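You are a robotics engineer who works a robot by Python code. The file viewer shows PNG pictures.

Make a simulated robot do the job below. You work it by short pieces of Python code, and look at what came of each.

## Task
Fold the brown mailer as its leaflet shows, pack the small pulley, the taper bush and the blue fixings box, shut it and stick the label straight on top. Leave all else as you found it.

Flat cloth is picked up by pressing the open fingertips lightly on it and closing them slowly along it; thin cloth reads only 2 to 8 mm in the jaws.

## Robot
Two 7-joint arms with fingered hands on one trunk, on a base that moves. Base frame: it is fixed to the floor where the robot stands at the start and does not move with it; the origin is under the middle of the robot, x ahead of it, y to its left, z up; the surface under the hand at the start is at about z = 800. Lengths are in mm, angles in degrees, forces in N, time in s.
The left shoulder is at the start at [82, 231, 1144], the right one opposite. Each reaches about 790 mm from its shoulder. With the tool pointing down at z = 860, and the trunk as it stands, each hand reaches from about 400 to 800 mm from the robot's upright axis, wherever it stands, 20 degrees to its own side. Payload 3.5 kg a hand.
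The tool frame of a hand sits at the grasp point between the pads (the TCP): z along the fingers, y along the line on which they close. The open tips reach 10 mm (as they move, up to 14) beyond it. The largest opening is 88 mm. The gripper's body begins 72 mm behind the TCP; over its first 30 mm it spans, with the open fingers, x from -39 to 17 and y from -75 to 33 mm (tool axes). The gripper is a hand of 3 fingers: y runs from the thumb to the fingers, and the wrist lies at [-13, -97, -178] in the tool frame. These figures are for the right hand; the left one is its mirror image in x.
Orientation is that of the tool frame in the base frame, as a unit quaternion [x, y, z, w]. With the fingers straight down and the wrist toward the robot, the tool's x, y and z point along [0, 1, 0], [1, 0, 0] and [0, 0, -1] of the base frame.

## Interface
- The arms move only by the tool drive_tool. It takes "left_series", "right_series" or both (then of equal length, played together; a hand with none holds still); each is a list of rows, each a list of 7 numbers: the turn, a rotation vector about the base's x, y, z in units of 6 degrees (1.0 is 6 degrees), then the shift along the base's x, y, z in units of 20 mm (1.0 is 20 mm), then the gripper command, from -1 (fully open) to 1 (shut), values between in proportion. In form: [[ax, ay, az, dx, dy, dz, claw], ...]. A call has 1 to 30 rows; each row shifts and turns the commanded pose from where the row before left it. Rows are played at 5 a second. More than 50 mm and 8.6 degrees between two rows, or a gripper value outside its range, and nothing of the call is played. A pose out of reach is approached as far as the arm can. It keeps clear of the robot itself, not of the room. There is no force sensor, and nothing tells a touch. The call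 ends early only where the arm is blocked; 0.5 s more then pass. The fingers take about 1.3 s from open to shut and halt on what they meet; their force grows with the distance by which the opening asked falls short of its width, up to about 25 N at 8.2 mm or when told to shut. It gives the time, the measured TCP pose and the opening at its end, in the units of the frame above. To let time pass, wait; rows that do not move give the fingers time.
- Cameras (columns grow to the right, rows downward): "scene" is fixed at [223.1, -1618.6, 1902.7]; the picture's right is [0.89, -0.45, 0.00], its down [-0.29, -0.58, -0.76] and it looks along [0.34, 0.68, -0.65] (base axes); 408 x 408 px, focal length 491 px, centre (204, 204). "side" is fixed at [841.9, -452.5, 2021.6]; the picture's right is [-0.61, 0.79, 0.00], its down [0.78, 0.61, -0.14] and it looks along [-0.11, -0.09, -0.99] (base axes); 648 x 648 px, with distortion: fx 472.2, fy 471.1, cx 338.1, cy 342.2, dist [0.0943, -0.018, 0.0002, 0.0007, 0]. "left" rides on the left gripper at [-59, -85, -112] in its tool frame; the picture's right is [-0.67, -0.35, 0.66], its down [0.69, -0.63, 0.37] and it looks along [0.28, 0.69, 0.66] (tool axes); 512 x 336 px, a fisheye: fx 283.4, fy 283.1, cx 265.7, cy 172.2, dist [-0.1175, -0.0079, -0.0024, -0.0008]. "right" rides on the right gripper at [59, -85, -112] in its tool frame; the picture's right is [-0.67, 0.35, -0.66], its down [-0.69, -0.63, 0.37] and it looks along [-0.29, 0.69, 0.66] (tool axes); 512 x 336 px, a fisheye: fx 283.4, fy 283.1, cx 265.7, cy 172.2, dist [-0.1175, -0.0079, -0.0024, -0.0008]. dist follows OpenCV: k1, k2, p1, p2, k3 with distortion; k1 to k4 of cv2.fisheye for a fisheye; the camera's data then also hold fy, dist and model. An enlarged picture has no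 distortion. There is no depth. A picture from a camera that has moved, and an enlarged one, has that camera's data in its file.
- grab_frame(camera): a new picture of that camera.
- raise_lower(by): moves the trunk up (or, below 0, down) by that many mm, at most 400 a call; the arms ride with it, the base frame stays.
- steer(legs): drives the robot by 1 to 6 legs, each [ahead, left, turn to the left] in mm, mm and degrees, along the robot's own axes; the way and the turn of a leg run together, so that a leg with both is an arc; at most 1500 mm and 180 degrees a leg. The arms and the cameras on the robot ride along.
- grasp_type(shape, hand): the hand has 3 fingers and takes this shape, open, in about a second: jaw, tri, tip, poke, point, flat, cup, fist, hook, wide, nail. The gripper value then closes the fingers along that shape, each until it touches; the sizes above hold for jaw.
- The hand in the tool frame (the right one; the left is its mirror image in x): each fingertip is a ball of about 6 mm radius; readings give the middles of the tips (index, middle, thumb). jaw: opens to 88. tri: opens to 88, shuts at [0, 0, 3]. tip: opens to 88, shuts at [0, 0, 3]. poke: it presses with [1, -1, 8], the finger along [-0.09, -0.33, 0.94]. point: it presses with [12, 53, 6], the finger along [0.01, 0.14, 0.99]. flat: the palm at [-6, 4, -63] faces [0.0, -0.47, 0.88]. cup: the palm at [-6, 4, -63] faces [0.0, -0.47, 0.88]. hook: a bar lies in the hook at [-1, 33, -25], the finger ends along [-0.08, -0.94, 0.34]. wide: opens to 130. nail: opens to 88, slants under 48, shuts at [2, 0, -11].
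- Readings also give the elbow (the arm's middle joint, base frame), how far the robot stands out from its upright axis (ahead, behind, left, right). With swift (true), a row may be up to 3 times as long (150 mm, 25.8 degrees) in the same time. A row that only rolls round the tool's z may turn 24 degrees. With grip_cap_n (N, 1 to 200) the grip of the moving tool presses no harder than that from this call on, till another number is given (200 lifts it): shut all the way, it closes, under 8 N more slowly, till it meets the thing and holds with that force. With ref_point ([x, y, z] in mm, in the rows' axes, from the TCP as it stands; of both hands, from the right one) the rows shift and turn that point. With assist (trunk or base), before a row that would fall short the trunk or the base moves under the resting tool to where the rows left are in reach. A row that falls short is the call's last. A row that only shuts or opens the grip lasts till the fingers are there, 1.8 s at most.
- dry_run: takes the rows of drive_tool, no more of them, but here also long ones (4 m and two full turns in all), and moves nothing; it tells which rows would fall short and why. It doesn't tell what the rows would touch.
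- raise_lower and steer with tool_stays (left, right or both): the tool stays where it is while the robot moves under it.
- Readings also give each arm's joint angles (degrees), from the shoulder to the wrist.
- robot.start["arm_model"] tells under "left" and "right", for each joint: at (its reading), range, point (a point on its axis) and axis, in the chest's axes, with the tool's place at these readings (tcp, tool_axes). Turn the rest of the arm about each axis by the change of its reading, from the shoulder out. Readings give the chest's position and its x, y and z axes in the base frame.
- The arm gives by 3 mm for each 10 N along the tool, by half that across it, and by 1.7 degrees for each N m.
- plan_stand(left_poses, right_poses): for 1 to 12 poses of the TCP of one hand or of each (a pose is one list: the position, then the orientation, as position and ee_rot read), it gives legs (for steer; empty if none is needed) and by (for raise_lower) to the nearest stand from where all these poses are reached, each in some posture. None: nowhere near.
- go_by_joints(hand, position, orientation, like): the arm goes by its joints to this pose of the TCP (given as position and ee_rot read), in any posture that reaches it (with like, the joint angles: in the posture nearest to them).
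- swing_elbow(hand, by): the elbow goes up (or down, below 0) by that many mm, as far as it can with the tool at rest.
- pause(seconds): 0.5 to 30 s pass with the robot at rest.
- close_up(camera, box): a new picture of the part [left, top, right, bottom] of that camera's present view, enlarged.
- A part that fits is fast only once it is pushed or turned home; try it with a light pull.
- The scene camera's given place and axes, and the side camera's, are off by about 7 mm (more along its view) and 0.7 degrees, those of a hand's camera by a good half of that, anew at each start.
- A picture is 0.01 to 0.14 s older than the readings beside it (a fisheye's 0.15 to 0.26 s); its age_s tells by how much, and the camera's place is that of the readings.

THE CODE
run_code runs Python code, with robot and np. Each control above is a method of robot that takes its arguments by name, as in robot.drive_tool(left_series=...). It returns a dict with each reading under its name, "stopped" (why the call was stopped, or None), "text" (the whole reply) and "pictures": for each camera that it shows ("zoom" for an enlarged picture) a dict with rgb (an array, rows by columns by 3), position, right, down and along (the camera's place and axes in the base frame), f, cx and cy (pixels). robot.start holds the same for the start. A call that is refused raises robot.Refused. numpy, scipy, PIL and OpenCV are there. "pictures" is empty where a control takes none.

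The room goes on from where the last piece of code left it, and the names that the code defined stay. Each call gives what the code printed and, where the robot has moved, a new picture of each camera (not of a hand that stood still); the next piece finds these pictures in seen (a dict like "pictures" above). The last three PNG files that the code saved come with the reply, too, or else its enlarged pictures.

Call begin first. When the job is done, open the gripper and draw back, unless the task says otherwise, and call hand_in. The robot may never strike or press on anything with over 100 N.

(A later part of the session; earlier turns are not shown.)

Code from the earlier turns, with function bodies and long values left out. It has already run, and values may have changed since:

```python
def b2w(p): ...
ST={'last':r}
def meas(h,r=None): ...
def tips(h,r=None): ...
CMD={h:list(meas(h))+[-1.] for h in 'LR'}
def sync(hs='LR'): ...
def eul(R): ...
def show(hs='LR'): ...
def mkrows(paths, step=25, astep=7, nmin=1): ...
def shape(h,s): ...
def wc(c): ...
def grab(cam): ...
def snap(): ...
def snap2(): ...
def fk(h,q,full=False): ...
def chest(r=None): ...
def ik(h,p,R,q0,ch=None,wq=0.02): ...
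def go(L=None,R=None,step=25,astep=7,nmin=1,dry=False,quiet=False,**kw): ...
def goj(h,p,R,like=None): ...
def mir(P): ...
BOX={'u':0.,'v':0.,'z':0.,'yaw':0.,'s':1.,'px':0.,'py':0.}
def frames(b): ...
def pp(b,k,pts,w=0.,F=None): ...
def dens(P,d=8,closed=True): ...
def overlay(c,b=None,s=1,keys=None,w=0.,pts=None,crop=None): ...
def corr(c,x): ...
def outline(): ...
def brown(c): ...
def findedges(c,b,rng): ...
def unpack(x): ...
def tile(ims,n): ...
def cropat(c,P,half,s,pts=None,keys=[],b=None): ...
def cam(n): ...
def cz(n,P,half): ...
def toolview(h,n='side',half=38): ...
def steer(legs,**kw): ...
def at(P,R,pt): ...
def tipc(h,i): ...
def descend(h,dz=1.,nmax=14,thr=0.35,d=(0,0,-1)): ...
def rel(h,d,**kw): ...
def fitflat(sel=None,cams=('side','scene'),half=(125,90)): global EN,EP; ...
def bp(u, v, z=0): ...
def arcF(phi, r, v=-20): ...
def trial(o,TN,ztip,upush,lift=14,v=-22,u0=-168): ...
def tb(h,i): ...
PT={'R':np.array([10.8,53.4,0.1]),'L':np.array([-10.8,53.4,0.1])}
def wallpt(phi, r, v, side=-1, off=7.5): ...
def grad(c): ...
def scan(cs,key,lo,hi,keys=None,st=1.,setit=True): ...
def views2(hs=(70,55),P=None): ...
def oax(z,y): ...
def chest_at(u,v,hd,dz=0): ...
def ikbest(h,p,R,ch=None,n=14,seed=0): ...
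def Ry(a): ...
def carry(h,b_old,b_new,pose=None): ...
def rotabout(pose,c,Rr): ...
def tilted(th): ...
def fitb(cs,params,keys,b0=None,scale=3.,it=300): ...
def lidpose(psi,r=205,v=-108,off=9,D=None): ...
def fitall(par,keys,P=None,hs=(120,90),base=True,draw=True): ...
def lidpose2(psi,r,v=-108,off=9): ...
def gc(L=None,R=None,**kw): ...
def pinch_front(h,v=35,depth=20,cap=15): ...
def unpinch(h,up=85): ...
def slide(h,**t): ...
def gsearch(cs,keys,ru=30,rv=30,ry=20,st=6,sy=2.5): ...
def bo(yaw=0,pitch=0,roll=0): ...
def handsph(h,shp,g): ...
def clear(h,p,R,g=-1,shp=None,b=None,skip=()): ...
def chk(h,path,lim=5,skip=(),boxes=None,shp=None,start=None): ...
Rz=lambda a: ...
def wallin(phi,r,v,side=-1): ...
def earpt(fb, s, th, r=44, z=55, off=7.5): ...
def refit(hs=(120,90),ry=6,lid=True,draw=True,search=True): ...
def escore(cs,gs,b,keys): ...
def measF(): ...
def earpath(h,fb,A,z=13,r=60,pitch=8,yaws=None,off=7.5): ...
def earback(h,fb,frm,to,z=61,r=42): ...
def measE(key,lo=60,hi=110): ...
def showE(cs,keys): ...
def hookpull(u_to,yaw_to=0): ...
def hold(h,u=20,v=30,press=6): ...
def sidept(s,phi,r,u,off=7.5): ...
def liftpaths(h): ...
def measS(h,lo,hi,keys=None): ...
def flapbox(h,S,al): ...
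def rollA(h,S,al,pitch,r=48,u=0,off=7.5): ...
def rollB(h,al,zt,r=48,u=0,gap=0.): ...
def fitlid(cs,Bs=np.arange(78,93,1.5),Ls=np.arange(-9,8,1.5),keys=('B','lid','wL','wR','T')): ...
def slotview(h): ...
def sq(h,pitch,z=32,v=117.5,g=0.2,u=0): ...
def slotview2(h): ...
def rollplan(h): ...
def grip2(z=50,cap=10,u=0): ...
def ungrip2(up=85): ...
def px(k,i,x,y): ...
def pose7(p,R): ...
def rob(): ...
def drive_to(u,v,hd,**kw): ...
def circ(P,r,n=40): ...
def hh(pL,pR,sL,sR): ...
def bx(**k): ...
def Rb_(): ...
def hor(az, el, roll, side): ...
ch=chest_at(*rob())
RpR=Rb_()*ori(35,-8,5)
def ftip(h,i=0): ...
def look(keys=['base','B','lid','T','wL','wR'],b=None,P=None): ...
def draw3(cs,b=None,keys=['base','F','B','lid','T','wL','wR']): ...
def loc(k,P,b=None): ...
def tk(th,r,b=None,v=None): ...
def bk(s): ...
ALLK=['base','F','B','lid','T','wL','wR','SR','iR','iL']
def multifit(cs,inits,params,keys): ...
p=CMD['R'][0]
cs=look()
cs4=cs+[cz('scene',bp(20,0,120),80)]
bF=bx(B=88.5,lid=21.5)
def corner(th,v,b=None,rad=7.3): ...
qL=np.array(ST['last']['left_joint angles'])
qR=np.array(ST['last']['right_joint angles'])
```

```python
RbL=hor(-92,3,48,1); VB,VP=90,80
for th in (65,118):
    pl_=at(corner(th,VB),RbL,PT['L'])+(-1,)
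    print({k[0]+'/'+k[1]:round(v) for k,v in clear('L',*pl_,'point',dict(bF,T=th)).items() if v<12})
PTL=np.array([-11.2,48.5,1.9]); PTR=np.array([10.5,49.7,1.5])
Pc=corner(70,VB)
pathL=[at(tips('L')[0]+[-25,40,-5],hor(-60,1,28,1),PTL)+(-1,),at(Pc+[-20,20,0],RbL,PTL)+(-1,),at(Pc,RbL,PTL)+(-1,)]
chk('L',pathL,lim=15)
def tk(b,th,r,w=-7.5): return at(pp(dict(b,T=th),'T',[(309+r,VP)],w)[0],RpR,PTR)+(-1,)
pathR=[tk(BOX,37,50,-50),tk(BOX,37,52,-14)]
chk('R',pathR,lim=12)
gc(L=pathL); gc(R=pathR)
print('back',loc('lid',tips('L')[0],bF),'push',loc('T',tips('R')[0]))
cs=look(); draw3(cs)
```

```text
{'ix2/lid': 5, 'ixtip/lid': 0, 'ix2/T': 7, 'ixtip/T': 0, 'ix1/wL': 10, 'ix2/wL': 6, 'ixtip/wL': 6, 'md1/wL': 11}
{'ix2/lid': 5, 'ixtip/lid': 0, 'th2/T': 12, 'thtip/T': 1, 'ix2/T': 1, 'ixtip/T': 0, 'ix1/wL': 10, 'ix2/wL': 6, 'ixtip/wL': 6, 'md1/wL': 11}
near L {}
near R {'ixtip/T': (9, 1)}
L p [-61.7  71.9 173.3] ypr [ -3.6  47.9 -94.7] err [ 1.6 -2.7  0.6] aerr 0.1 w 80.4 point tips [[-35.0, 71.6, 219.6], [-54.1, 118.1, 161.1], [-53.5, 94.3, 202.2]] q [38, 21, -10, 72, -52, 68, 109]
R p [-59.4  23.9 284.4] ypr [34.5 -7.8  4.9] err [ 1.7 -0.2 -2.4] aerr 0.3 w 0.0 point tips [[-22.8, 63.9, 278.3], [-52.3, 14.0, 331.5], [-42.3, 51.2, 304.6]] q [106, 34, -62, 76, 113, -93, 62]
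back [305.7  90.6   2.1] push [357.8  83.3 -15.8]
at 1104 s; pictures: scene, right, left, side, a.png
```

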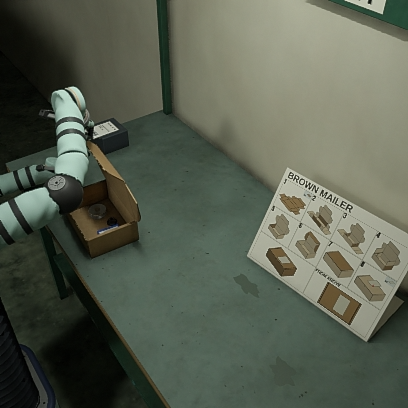

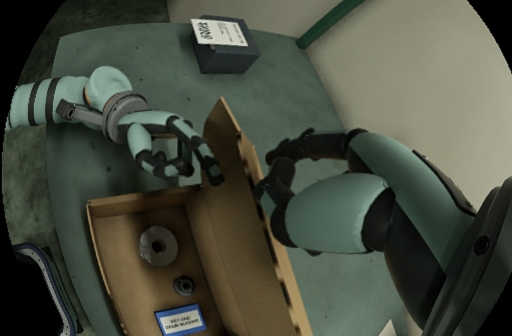

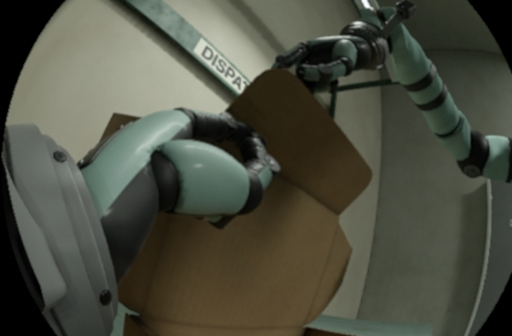

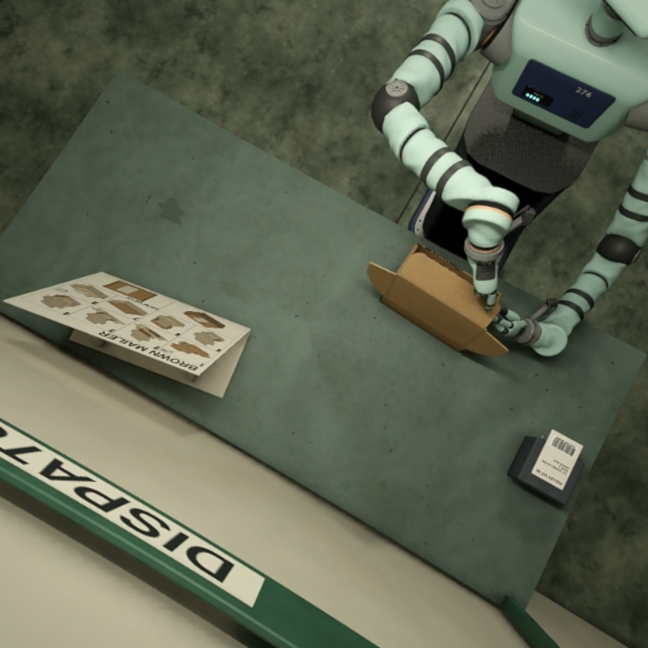

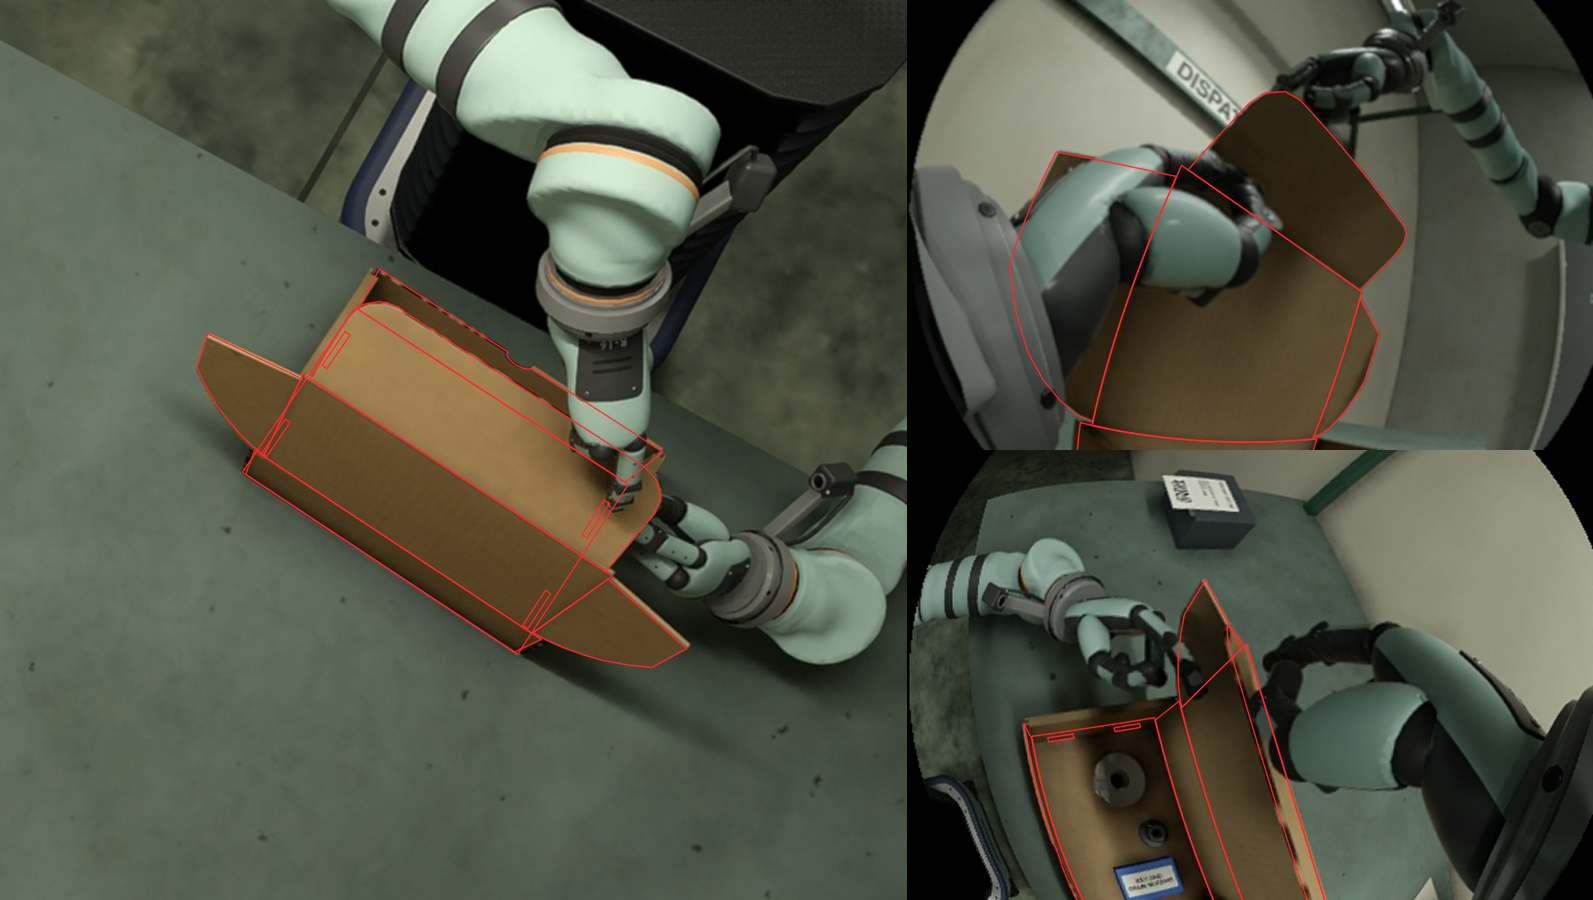

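```python
eR=np.array([-2.5,-2,1.0])
def tk2(b,th,r,w=-7.5):
    p=tk(b,th,r,w); return (p[0]+eR,p[1],-1)
def bk2(th): return (at(corner(th,VB),RbL,PTL)[0]+[-2,1.5,-1.5],RbL,-1)
go(R=[tk2(BOX,37,53),tk2(dict(bF,lid=14),40,53),tk2(bF,44,53),tk2(bF,56,53),tk2(bF,68,53),tk2(bF,80,53)],L=[bk2(70)]*5+[bk2(80)],step=5)
cs=look(); cs4=cs+[cz('scene',bp(20,0,120),80)]
multifit(cs4,[dict(lid=22,T=78,B=88.5),dict(lid=24,T=72,B=88,u=BOX['u']+5)],['u','v','yaw','B','lid','T'],ALLK); draw3(cs)
print('back',loc('lid',tips('L')[0]),'push',loc('T',tips('R')[0]))
```

```text
L p [-65.   74.7 171.3] ypr [ -3.5  48.  -94.8] err [-0.  -1.4  1.1] aerr 0.3 w 80.4 point tips [[-38.8, 73.9, 216.3], [-57.3, 120.7, 159.0], [-56.7, 97.1, 200.1]] q [37, 21, -10, 72, -52, 68, 108]
R p [-123.3   26.   231.8] ypr [34.2 -7.2  5.1] err [ 2.1 -1.6  1.6] aerr 0.9 w 80.3 point tips [[-87.7, 65.5, 226.8], [-116.5, 15.6, 278.9], [-106.2, 53.0, 252.3]] q [100, 39, -64, 98, 104, -90, 76]
fit {'u': -69.4, 'v': -15.4, 'yaw': -5.4, 'B': 88.6, 'lid': 21.4, 'T': 75.7} 0.391
fit {'u': -68.4, 'v': -16.0, 'yaw': -5.3, 'B': 90.3, 'lid': 19.1, 'T': 76.3} 0.39
back [304.   91.6   7.6] push [361.7  78.7  -8.5]
at 1109 s; pictures: scene, right, left, side, a.png
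```

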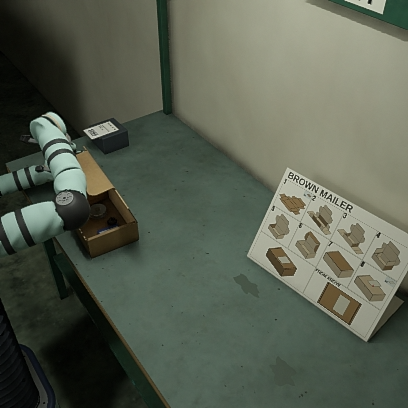

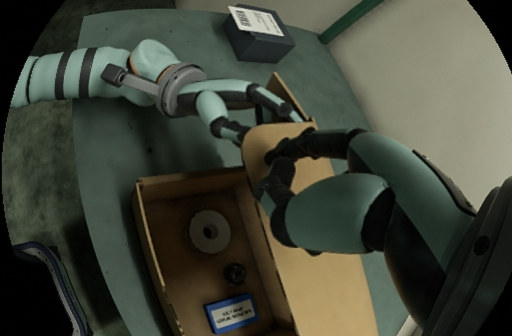

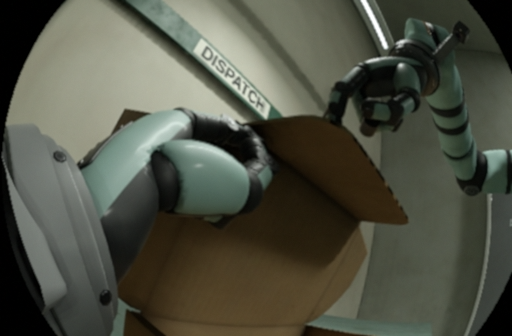

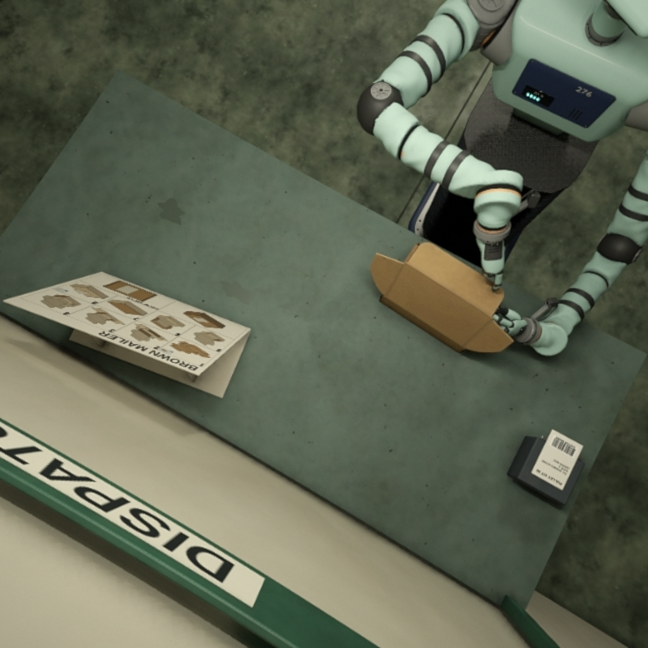

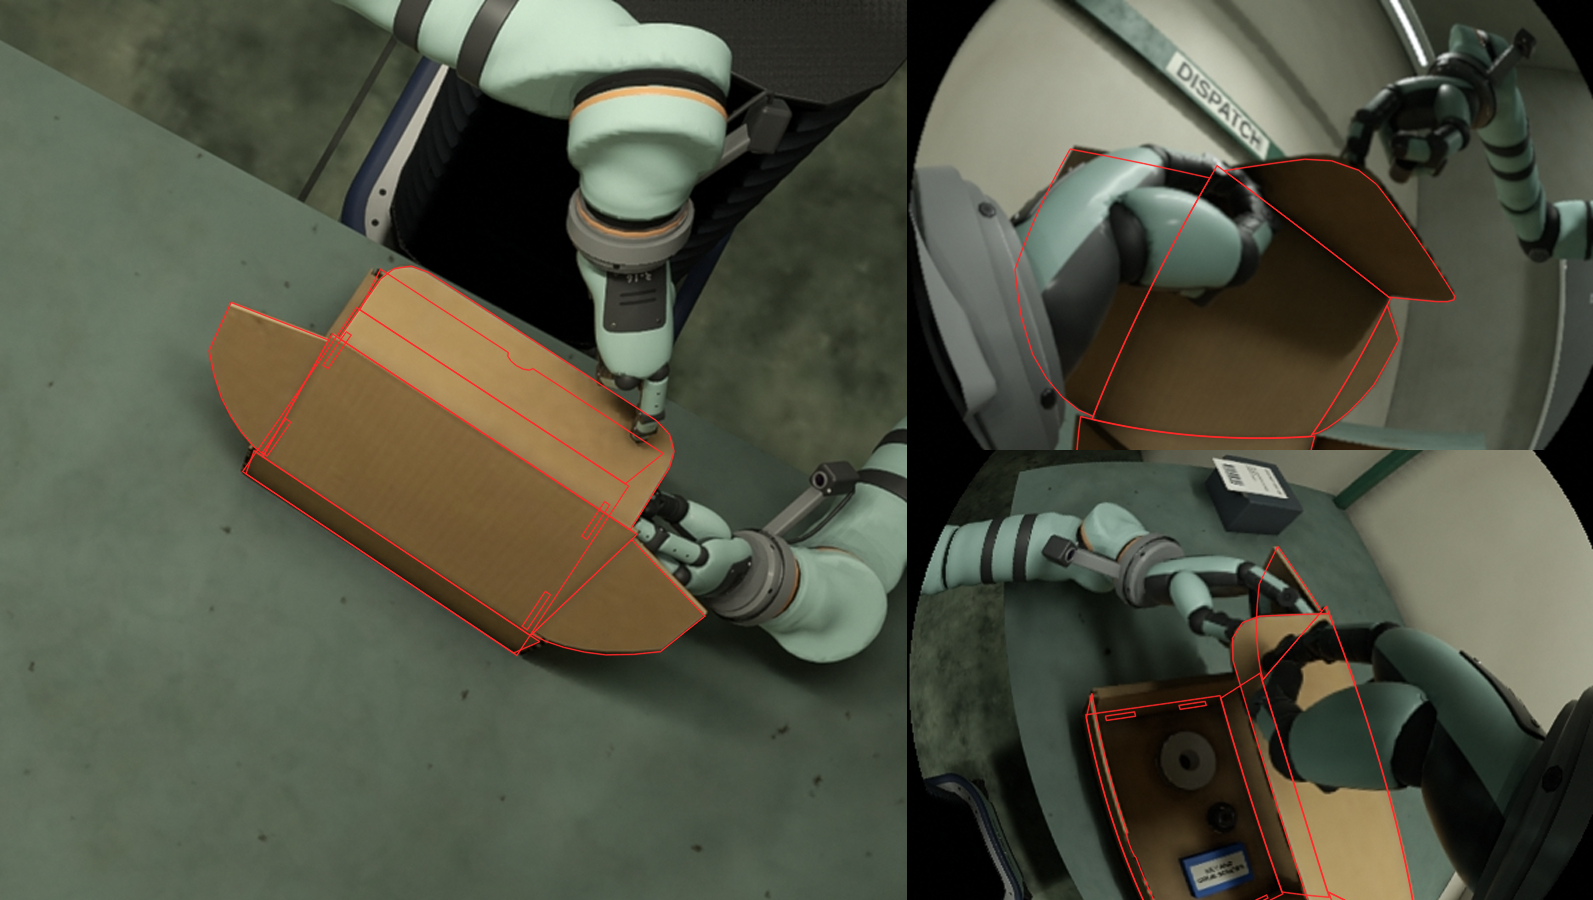

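```python
eR=np.array([-1.5,-1,-1.5])
def bk2(th): return (at(corner(th,VB+2),RbL,PTL)[0]+[-2,1.5,-1.5],RbL,-1)
go(R=[tk2(bF,t,53) for t in (90,100,110,119)],L=[bk2(t) for t in (90,100,110,119)],step=4)
cs=look(); cs4=cs+[cz('scene',bp(20,0,120),80)]
multifit(cs4,[dict(lid=22,T=116,B=88.5),dict(lid=23,T=110,B=88,u=BOX['u']+3)],['u','v','yaw','B','lid','T'],ALLK); draw3(cs)
print('back',loc('lid',tips('L')[0]),'push',loc('T',tips('R')[0]))
```

```text
L p [-60.7  75.5 164.3] ypr [ -3.6  47.5 -94.4] err [ 2.  -2.4 -0. ] aerr 0.5 w 0.1 point tips [[-32.2, 75.7, 211.4], [-53.3, 121.7, 152.2], [-52.3, 97.8, 193.2]] q [38, 21, -10, 70, -52, 70, 108]
R p [-111.2   26.9  194.5] ypr [34.8 -7.3  5.4] err [ 0.1 -0.6  0.1] aerr 0.8 w 80.3 point tips [[-76.8, 65.5, 189.7], [-104.2, 16.5, 241.5], [-94.3, 54.0, 215.0]] q [96, 37, -65, 96, 99, -86, 73]
fit {'u': -64.4, 'v': -13.3, 'yaw': -4.3, 'B': 87.9, 'lid': 22.2, 'T': 113.2} 0.387
fit {'u': -65.2, 'v': -13.7, 'yaw': -4.5, 'B': 87.2, 'lid': 23.1, 'T': 112.9} 0.385
back [298.6  91.    6.7] push [365.8  77.6  -7.3]
at 1112 s; pictures: scene, right, left, side, a.png
```

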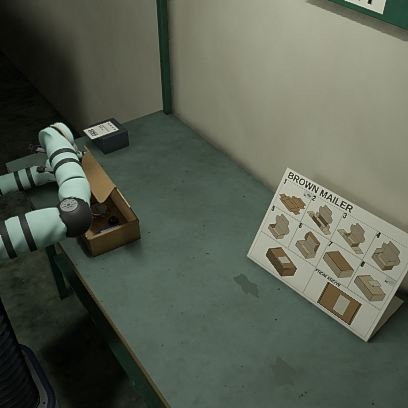

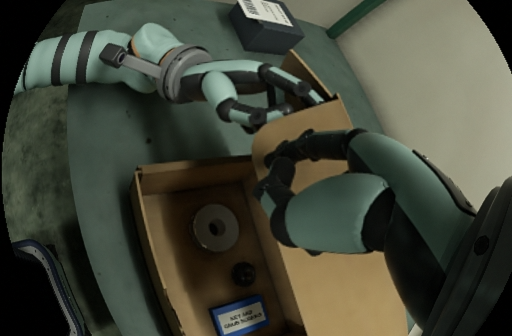

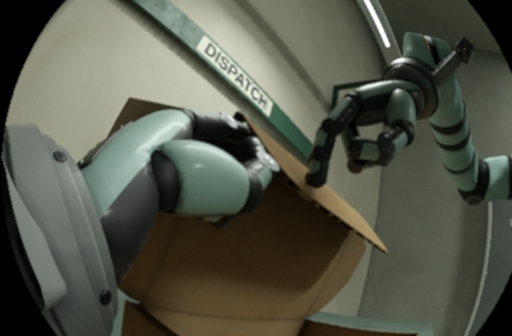

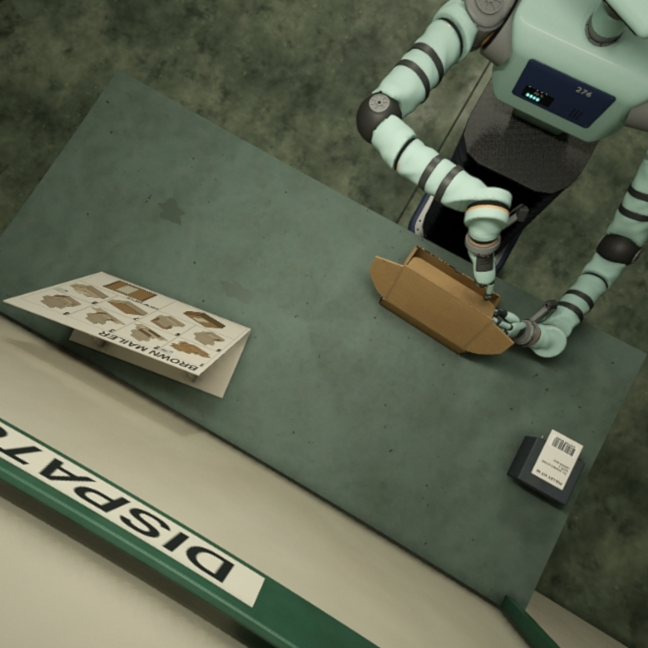

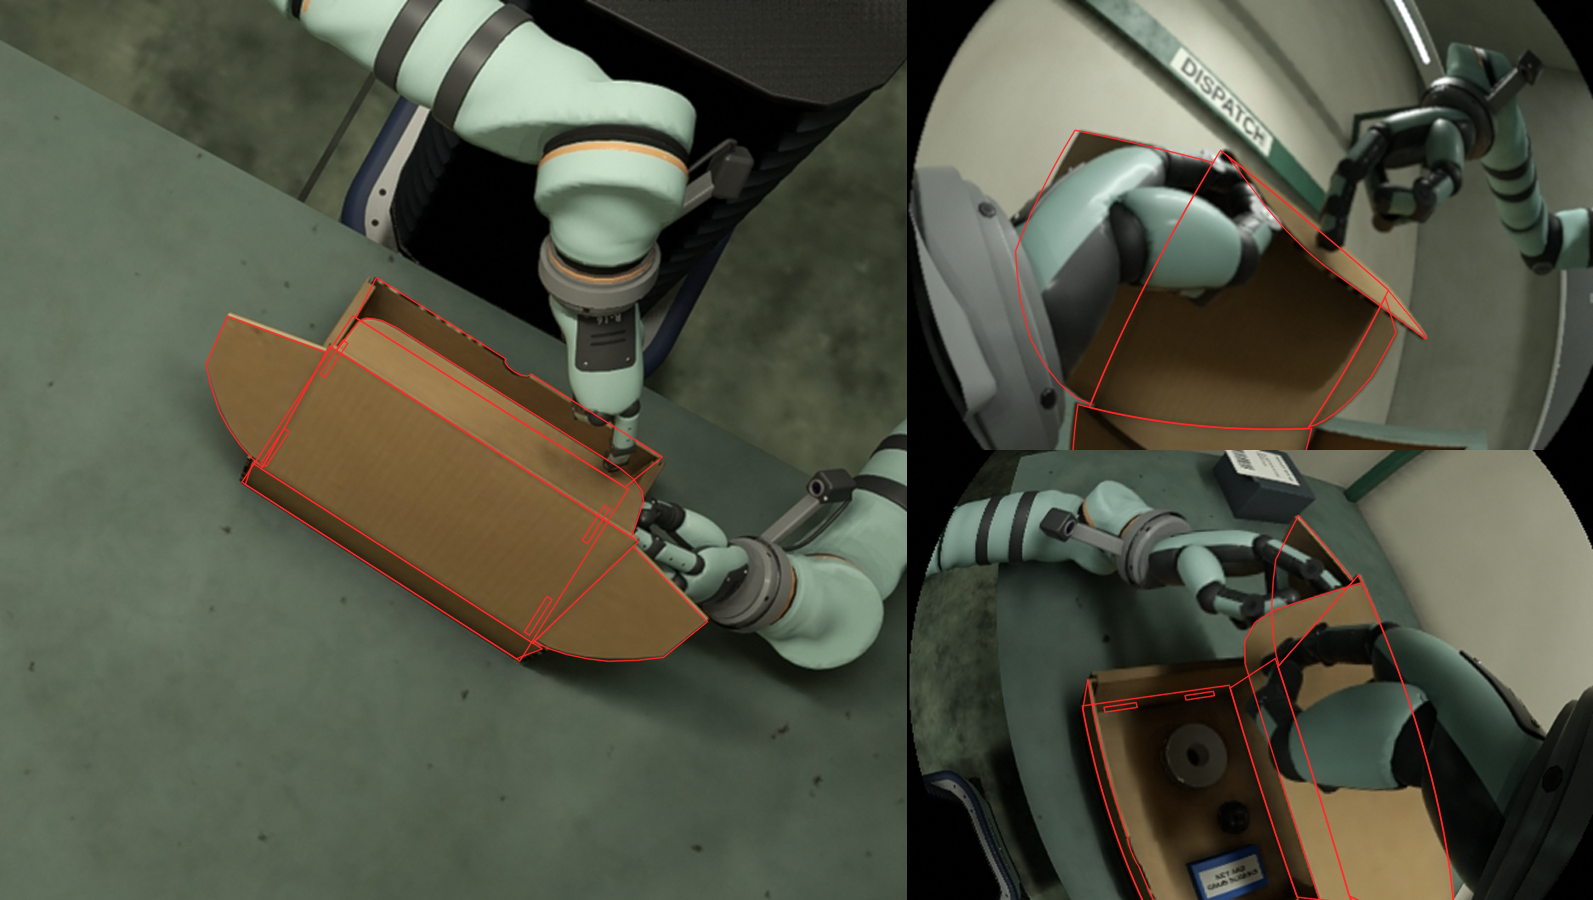

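```python
go(R=[tk2(bF,125,52)],step=3,quiet=True)
b2=dict(BOX)
go(R=[tk2(b2,108,55),tk2(b2,95,55),tk2(dict(b2,lid=17),86,55),tk2(dict(b2,lid=10),78,55),tk2(dict(b2,lid=7),70,55,-12),tk2(dict(b2,lid=7),70,55,-50)],step=7)
p=CMD['L'][0]
gc(L=[(p+Rb_().apply([-4,50,0]),RbL,-1),(p+Rb_().apply([-30,110,0]),hor(-80,0,25,1),-1)])
cs=look(); cs4=cs+[cz('scene',bp(20,0,120),80)]
multifit(cs4,[dict(lid=8,T=79,B=88.5),dict(lid=10,T=75,B=87,u=BOX['u']+3)],['u','v','yaw','B','lid','T'],ALLK); draw3(cs)
```

```text
R p [-65.8  26.2 298.9] ypr [34.5 -8.   5.1] err [ 0.7 -0.6 -2. ] aerr 0.1 w 80.7 point tips [[-29.6, 66.0, 294.0], [-58.5, 16.2, 346.0], [-48.7, 53.5, 319.0]] q [107, 34, -61, 76, 114, -95, 63]
L p [-83.5 187.8 166.2] ypr [  5.7  25.  -90.1] err [ 0.9 -2.   1.9] aerr 0.1 w 80.9 point tips [[-41.5, 192.3, 199.0], [-90.2, 234.7, 156.5], [-68.7, 212.8, 191.1]] q [20, 39, -5, 94, -50, 43, 145]
fit {'u': -66.0, 'v': -12.4, 'yaw': -2.3, 'B': 90.7, 'lid': 7.6, 'T': 79.9} 0.401
fit {'u': -66.3, 'v': -12.1, 'yaw': -2.3, 'B': 90.9, 'lid': 6.8, 'T': 83.0} 0.403
at 1119 s; pictures: scene, right, left, side, a.png
```

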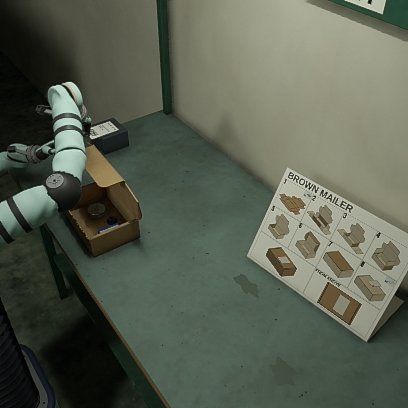

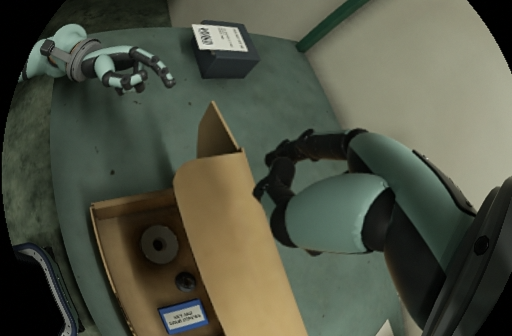

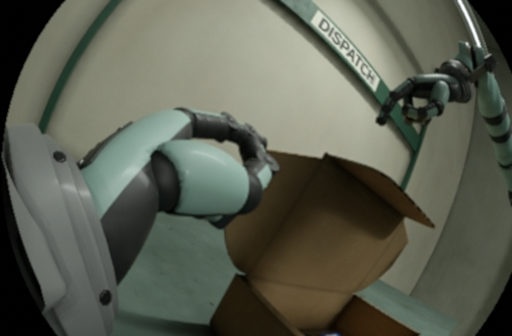

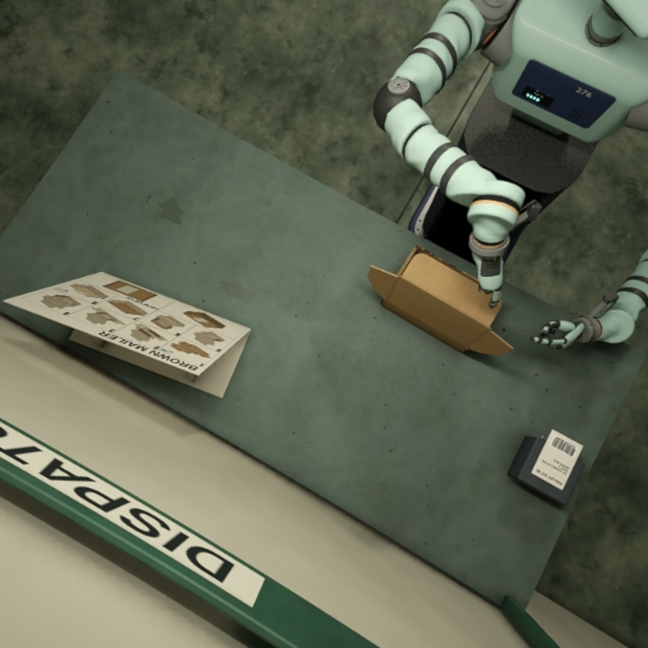

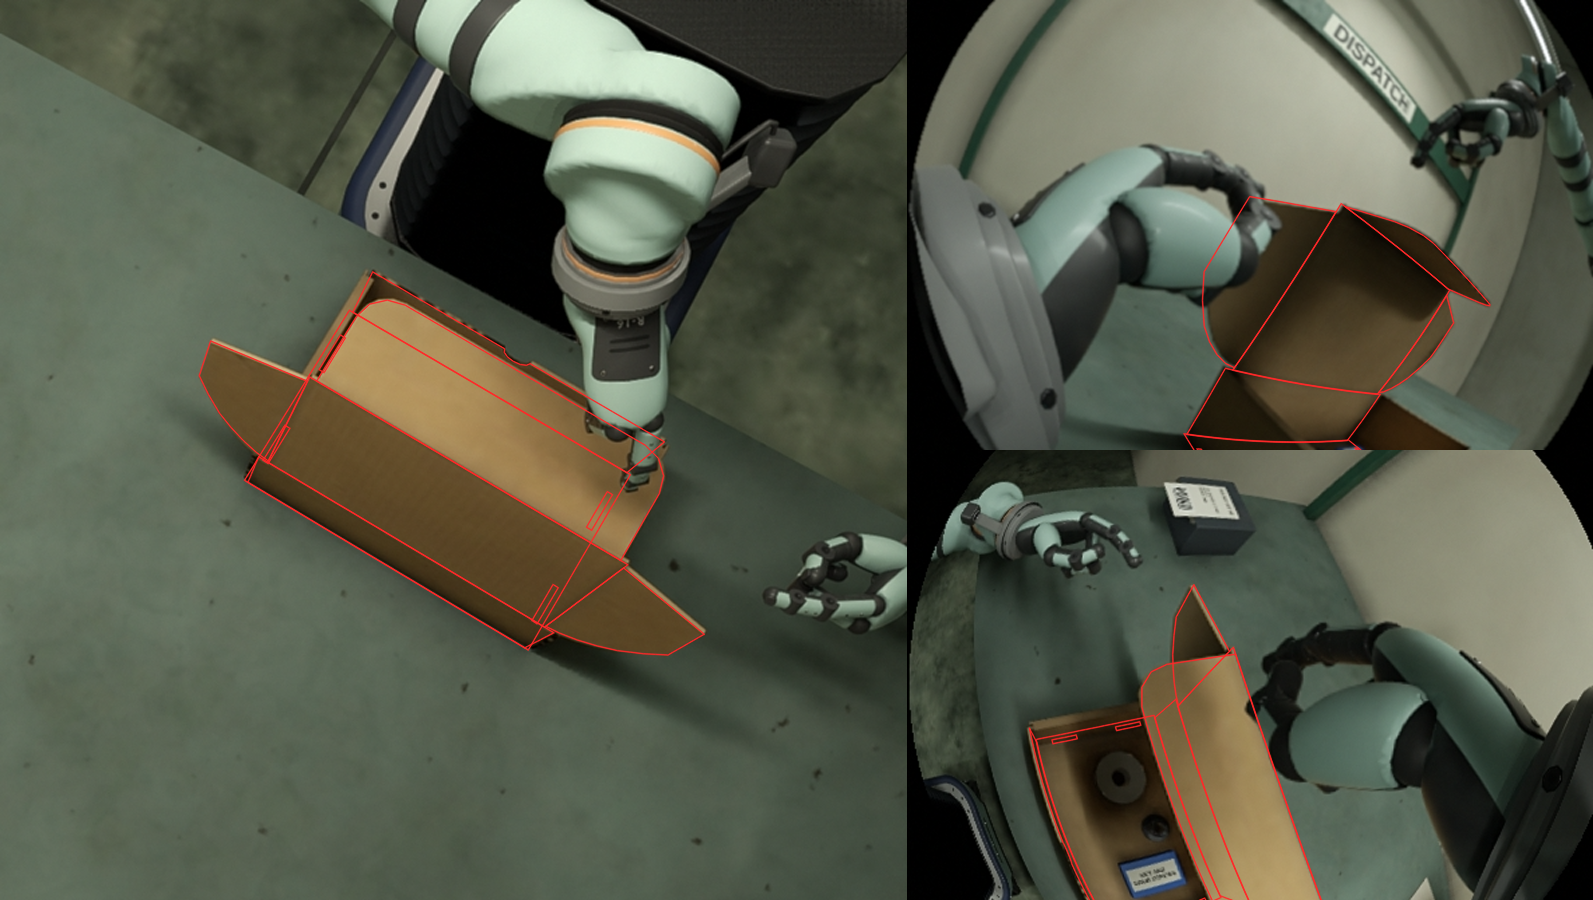

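```python
BOX.update(B=89.,lid=8.7,T=81.)
BOX.update(fitb(cs4,['u','v','yaw','lid','T'],ALLK))
PK={'R':np.array([1,-1,8.]),'L':np.array([-1,-1,8.])}
SG={'L':1,'R':-1}
def wbox(side,th):
    c=np.cos(np.radians(th)); k=min(1,th/15)
    return bx(**{'w'+side:th,'lid':BOX['lid']+8*c*k,'B':BOX['B']+min(0,3*c)})
def wpush(side,th,r,R_,w=-7.5,s=218,b=None):
    return at(pp(b or wbox(side,th),'w'+side,[(s,SG[side]*(112+r))],w)[0],R_,PT[side]*[1,0.97,1])+(-1,)
Rh=bo(50,-8); ph=at(bp(-36,2,3),Rh,PK['R'])+(-1,)
print({k[0]+'/'+k[1]:round(v) for k,v in clear('R',*ph,'poke').items() if v<20},ikbest('R',ph[0],ph[1],ch,n=6)[:2])
qL=np.array(ST['last']['left_joint angles'])
RwL=hor(-98,0,10,1)
for th in (0,15,45,75,105,125,138):
    p=wpush('L',th,54,RwL); q,e=ik('L',p[0],p[1],qL,ch)
    print(th,{k[0]+'/'+k[1]:round(v) for k,v in clear('L',*p,'point',wbox('L',th)).items() if v<10},hh(p,ph,'point','poke'),q.round(),round(e))
```

```text
fit {'u': -67.7, 'v': -11.2, 'yaw': -2.3, 'lid': 9.5, 'T': 82.6} 0.397
{'ix2/base': 14, 'ixtip/base': 0, 'th1/F': 11, 'th2/F': 16, 'wrist/T': 12, 'ix2/table': 17, 'ixtip/table': 3} [(18, [96, 36, -98, 90, -120, 46, -154]), (14, [120, 23, -133, 89, 93, -13, 52])]
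0 {'ix2/wL': 3, 'ixtip/wL': -1} (164, 'ixtip', 'palm') [ 40.  40. -19.  67. -54.  63. 149.] 0
15 {'ix2/wL': 5, 'ixtip/wL': 1} (152, 'ixtip', 'palm') [ 35.  41. -18.  73. -53.  61. 150.] 0
45 {'ixtip/wL': 1} (131, 'ixtip', 'palm') [ 31.  42. -18.  80. -52.  57. 151.] 0
75 {'ixtip/wL': 0} (107, 'ixtip', 'palm') [ 29.  41. -19.  86. -52.  52. 154.] 0
105 {'ixtip/wL': 0} (87, 'ixtip', 'palm') [ 30.  39. -21.  88. -53.  47. 157.] 0
125 {'ixtip/wL': -1} (81, 'ixtip', 'palm') [ 33.  38. -23.  87. -54.  45. 159.] 0
138 {'ixtip/wL': -1} (76, 'md2', 'palm') [ 35.  36. -23.  85. -54.  44. 159.] 0
at 1119 s; pictures: none, as the robot has not moved
```

```python
qR=np.array(ST['last']['right_joint angles']); RwL=hor(-98,0,18,1)
for ax in [(-622,-16,0),(-580,-16,0)]:
  ch2=chest_at(*ax)
  for yw,pit in [(50,-8),(45,0),(35,5),(50,8),(60,5)]:
    Rh=bo(yw,pit); ph=at(bp(-34,2,3),Rh,PK['R'])+(-1,); q,e=ik('R',ph[0],ph[1],np.array([72,30,-69,106,63,-83,67.]),ch2)
    print(ax,yw,pit,{k[0]+'/'+k[1]:round(v) for k,v in clear('R',*ph,'poke').items() if v<20 and k[1] not in('base','table')},q.round(),round(e))
  for th in (0,138):
    p=wpush('L',th,54,RwL); print(ik('L',p[0],p[1],qL,ch2)[0].round())
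```

```text
(-622, -16, 0) 50 -8 {'th1/F': 13, 'th2/F': 18, 'wrist/T': 10} [ 72.  31. -64.  89.  78. -75.  44.] 0
(-622, -16, 0) 45 0 {'th1/F': 5, 'th2/F': 10} [ 69.  35. -65.  96.  66. -69.  53.] 0
(-622, -16, 0) 35 5 {'palm/F': 16, 'th1/F': -2, 'th2/F': 2, 'thtip/F': 18} [ 66.  34. -64. 101.  53. -73.  70.] 0
(-622, -16, 0) 50 8 {'palm/F': 15, 'flange/F': 19, 'th1/F': 3, 'th2/F': 7, 'thtip/F': 20} [ 65.  38. -65. 100.  58. -57.  47.] 0
(-622, -16, 0) 60 5 {'th1/F': 10, 'th2/F': 15} [ 66.  37. -62.  95.  73. -56.  27.] 0
[ 41.  36. -16.  60. -54.  70. 135.]
[ 34.  31. -20.  80. -54.  51. 145.]
(-580, -16, 0) 50 -8 {'th1/F': 13, 'th2/F': 18, 'wrist/T': 10} [ 71.  34. -66. 100.  75. -78.  54.] 0
(-580, -16, 0) 45 0 {'th1/F': 5, 'th2/F': 10} [ 67.  37. -66. 106.  62. -73.  62.] 0
(-580, -16, 0) 35 5 {'palm/F': 16, 'th1/F': -2, 'th2/F': 2, 'thtip/F': 18} [ 63.  36. -65. 110.  51. -79.  77.] 0
(-580, -16, 0) 50 8 {'palm/F': 15, 'flange/F': 19, 'th1/F': 3, 'th2/F': 7, 'thtip/F': 20} [ 62.  40. -65. 109.  53. -62.  55.] 0
(-580, -16, 0) 60 5 {'th1/F': 10, 'th2/F': 15} [ 65.  40. -65. 105.  66. -58.  38.] 0
[ 32.  39. -15.  75. -52.  64. 140.]
[ 27.  34. -20.  91. -54.  46. 148.]
at 1119 s; pictures: none, as the robot has not moved
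```

```python
Rh=bo(55,-3)
gc(R=[(np.array([-170,-20,300.]),RpR,-1),(np.array([-200,-70,200.]),Rh,-1)])
shape('R','poke')
def hp(z,h='R',u=-32,v=0): return at(bp(u,v,z),Rh,PK[h])+(-1,)
path=[hp(108,u=-60,v=-20),hp(95),hp(12)]
chk('R',path,lim=14); gc(R=path,step=18)
for z in (5,1,-3,-6):
    go(R=hp(z),step=4,quiet=True); p,R_=meas('R')[:2]
    print(z,(p-CMD['R'][0]).round(1),ST['last']['right_fingertips'][0],tips('R')[0].round(1))
cs=look(); draw3(cs)
```

```text
R p [-198.1  -71.7  197.3] ypr [52.2 -2.6 -0.1] err [ 1.9 -1.7 -2.7] aerr 0.6 w 80.7 point tips [[-175.7, -22.5, 196.2], [-194.2, -79.9, 245.1], [-193.0, -40.9, 218.9]] q [84, 59, -55, 127, 101, -84, 60]
near R {'flange/T': (-1, 2), 'wrist/T': (5, 2), 'ixtip/base': (9, 2), 'ixtip/table': (12, 2)}
R p [-97.1 -10.6  18.2] ypr [52.8 -2.8 -0. ] err [ 0.9 -1.3 -1.7] aerr 0.2 w 0.1 poke tips [[-97.9, -9.4, 15.6], [-91.2, -17.2, 57.8], [-101.4, -8.3, 52.4]] q [70, 35, -63, 93, 76, -67, 37]
5 [ 1.  -0.7 -1.7] [1.4, 0.6, 2.6] [-97.8  -8.8   8.6]
1 [ 2.  -2.2  2.8] [1.8, -0.6, 2.2] [-97.9 -11.    9.5]
-3 [1.1 0.1 7.4] [1.7, -1.4, 1.5] [-99.1  -9.3  10.9]
-6 [ 1.1  0.1 10.6] [1.7, -1.4, 1.5] [-99.1  -9.3  11.1]
at 1129 s; pictures: scene, right, side, a.png
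```

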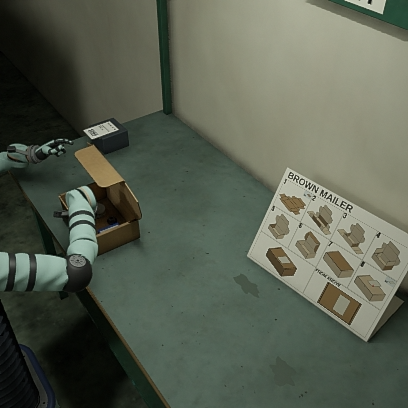

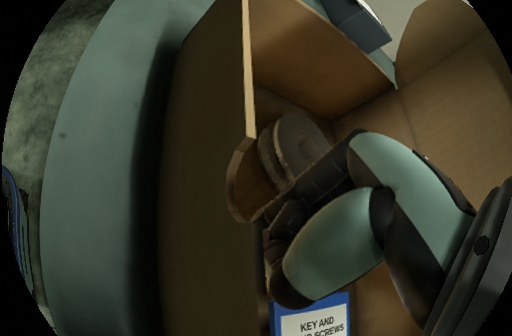

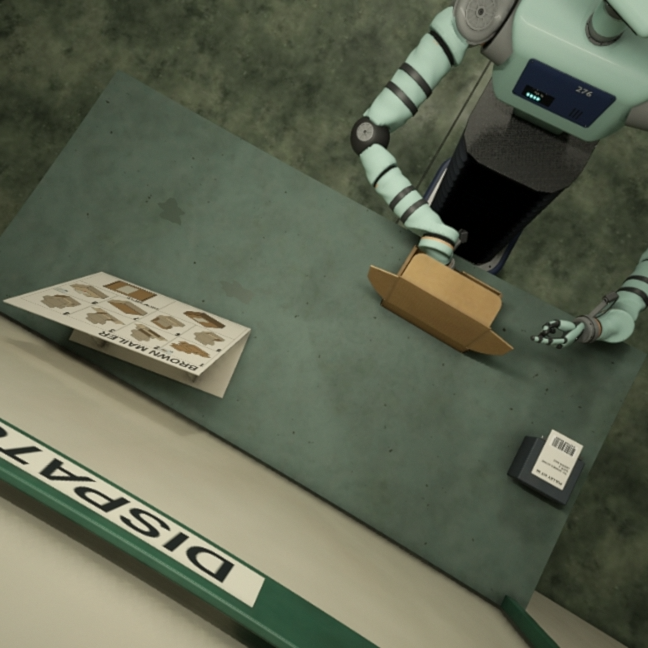

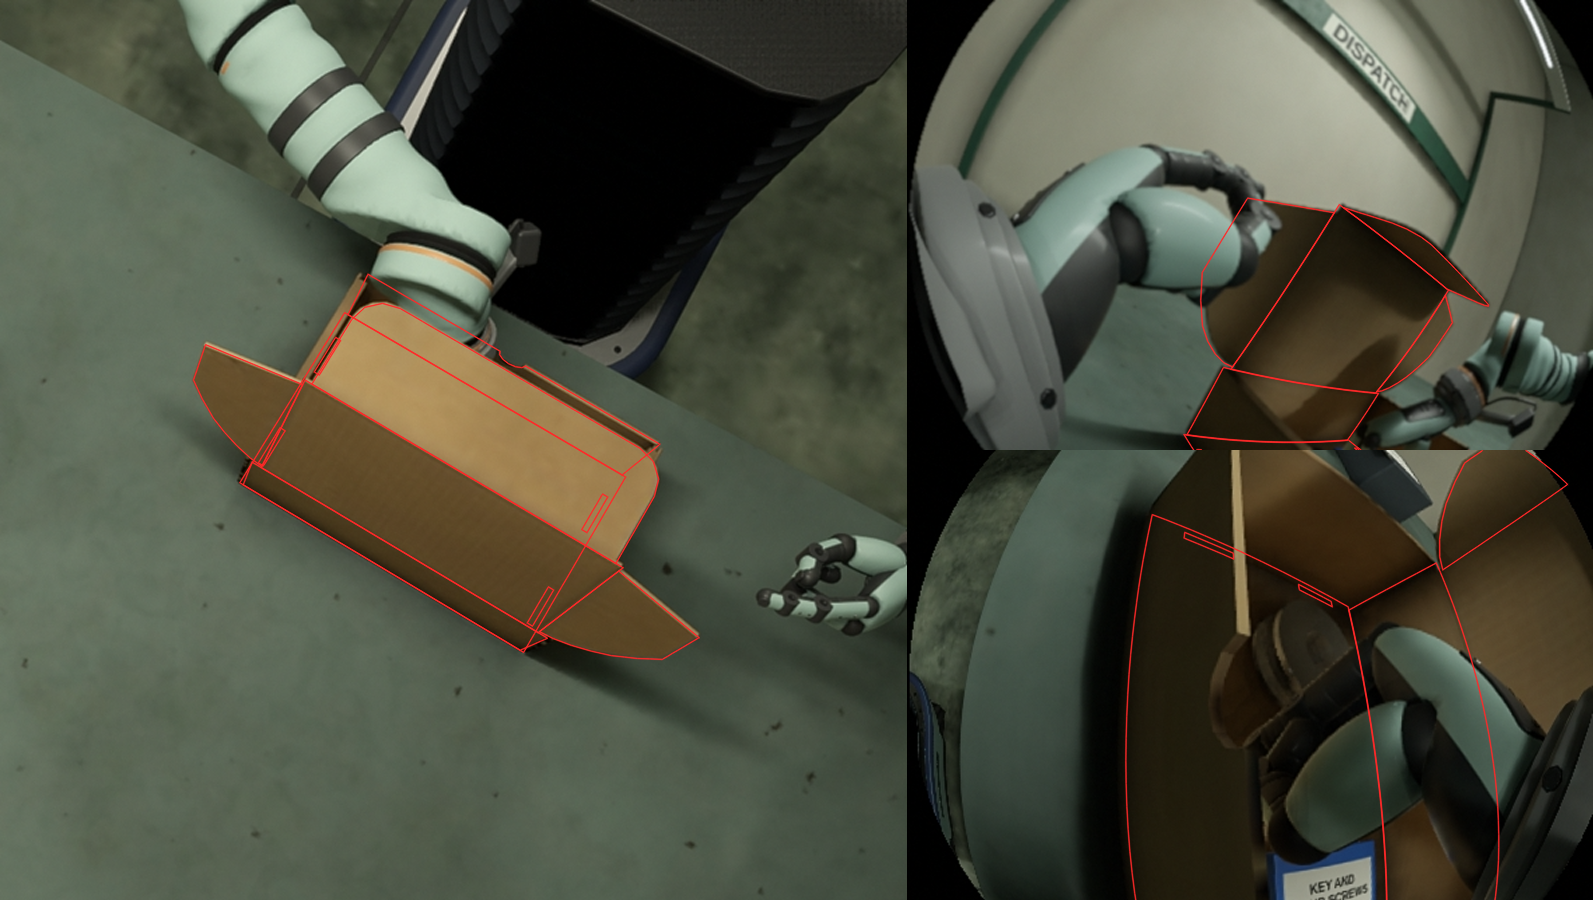

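```python
go(R=hp(0),step=4)
pathL=[wpush('L',0,100,RwL,-25),wpush('L',0,55,RwL,-20)]
chk('L',pathL,lim=12)
gc(L=pathL,step=18)
go(L=[wpush('L',t,r,RwL) for t,r in ((0,54),(15,53),(30,53),(45,53),(60,53),(75,53))],step=6)
cs=look(); b0=dict(BOX)
multifit(cs,[dict(wL=72,lid=12),dict(wL=60,lid=16)],['B','lid','wL'],ALLK); draw3(cs); bw=dict(BOX); BOX.update(b0)
print('push',loc('wL',tips('L')[0],bw))
```

```text
R p [-97.3  -9.7  12.7] ypr [52.8 -2.5 -0. ] err [ 0.7 -0.3  4.8] aerr 0.5 w 0.1 poke tips [[-99.4, -10.3, 11.1], [-91.6, -16.5, 52.3], [-102.4, -8.0, 46.5]] q [69, 34, -64, 92, 75, -66, 36]
near L {'thtip/wL': (10, 1), 'ixtip/wL': (12, 1)}
L p [-16.2 157.7 118.5] ypr [-10.3  18.  -90. ] err [-0.1 -2.9  0.8] aerr 0.1 w 0.1 point tips [[29.0, 149.8, 145.9], [-10.9, 204.8, 109.1], [7.7, 177.1, 141.1]] q [45, 35, -19, 55, -52, 72, 132]
L p [-86.7 127.4 106.9] ypr [-10.   17.8 -90.1] err [ 1.2 -2.   1.6] aerr 0.4 w 80.5 point tips [[-41.3, 118.8, 133.4], [-81.6, 174.5, 97.5], [-62.8, 146.9, 129.4]] q [29, 35, -17, 79, -52, 59, 140]
fit {'B': 90.2, 'lid': 13.1, 'wL': 71.1} 0.383
fit {'B': 90.5, 'lid': 12.6, 'wL': 59.7} 0.374
push [221.3 158.4  -3.9]
at 1136 s; pictures: scene, left, side, a.png
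```

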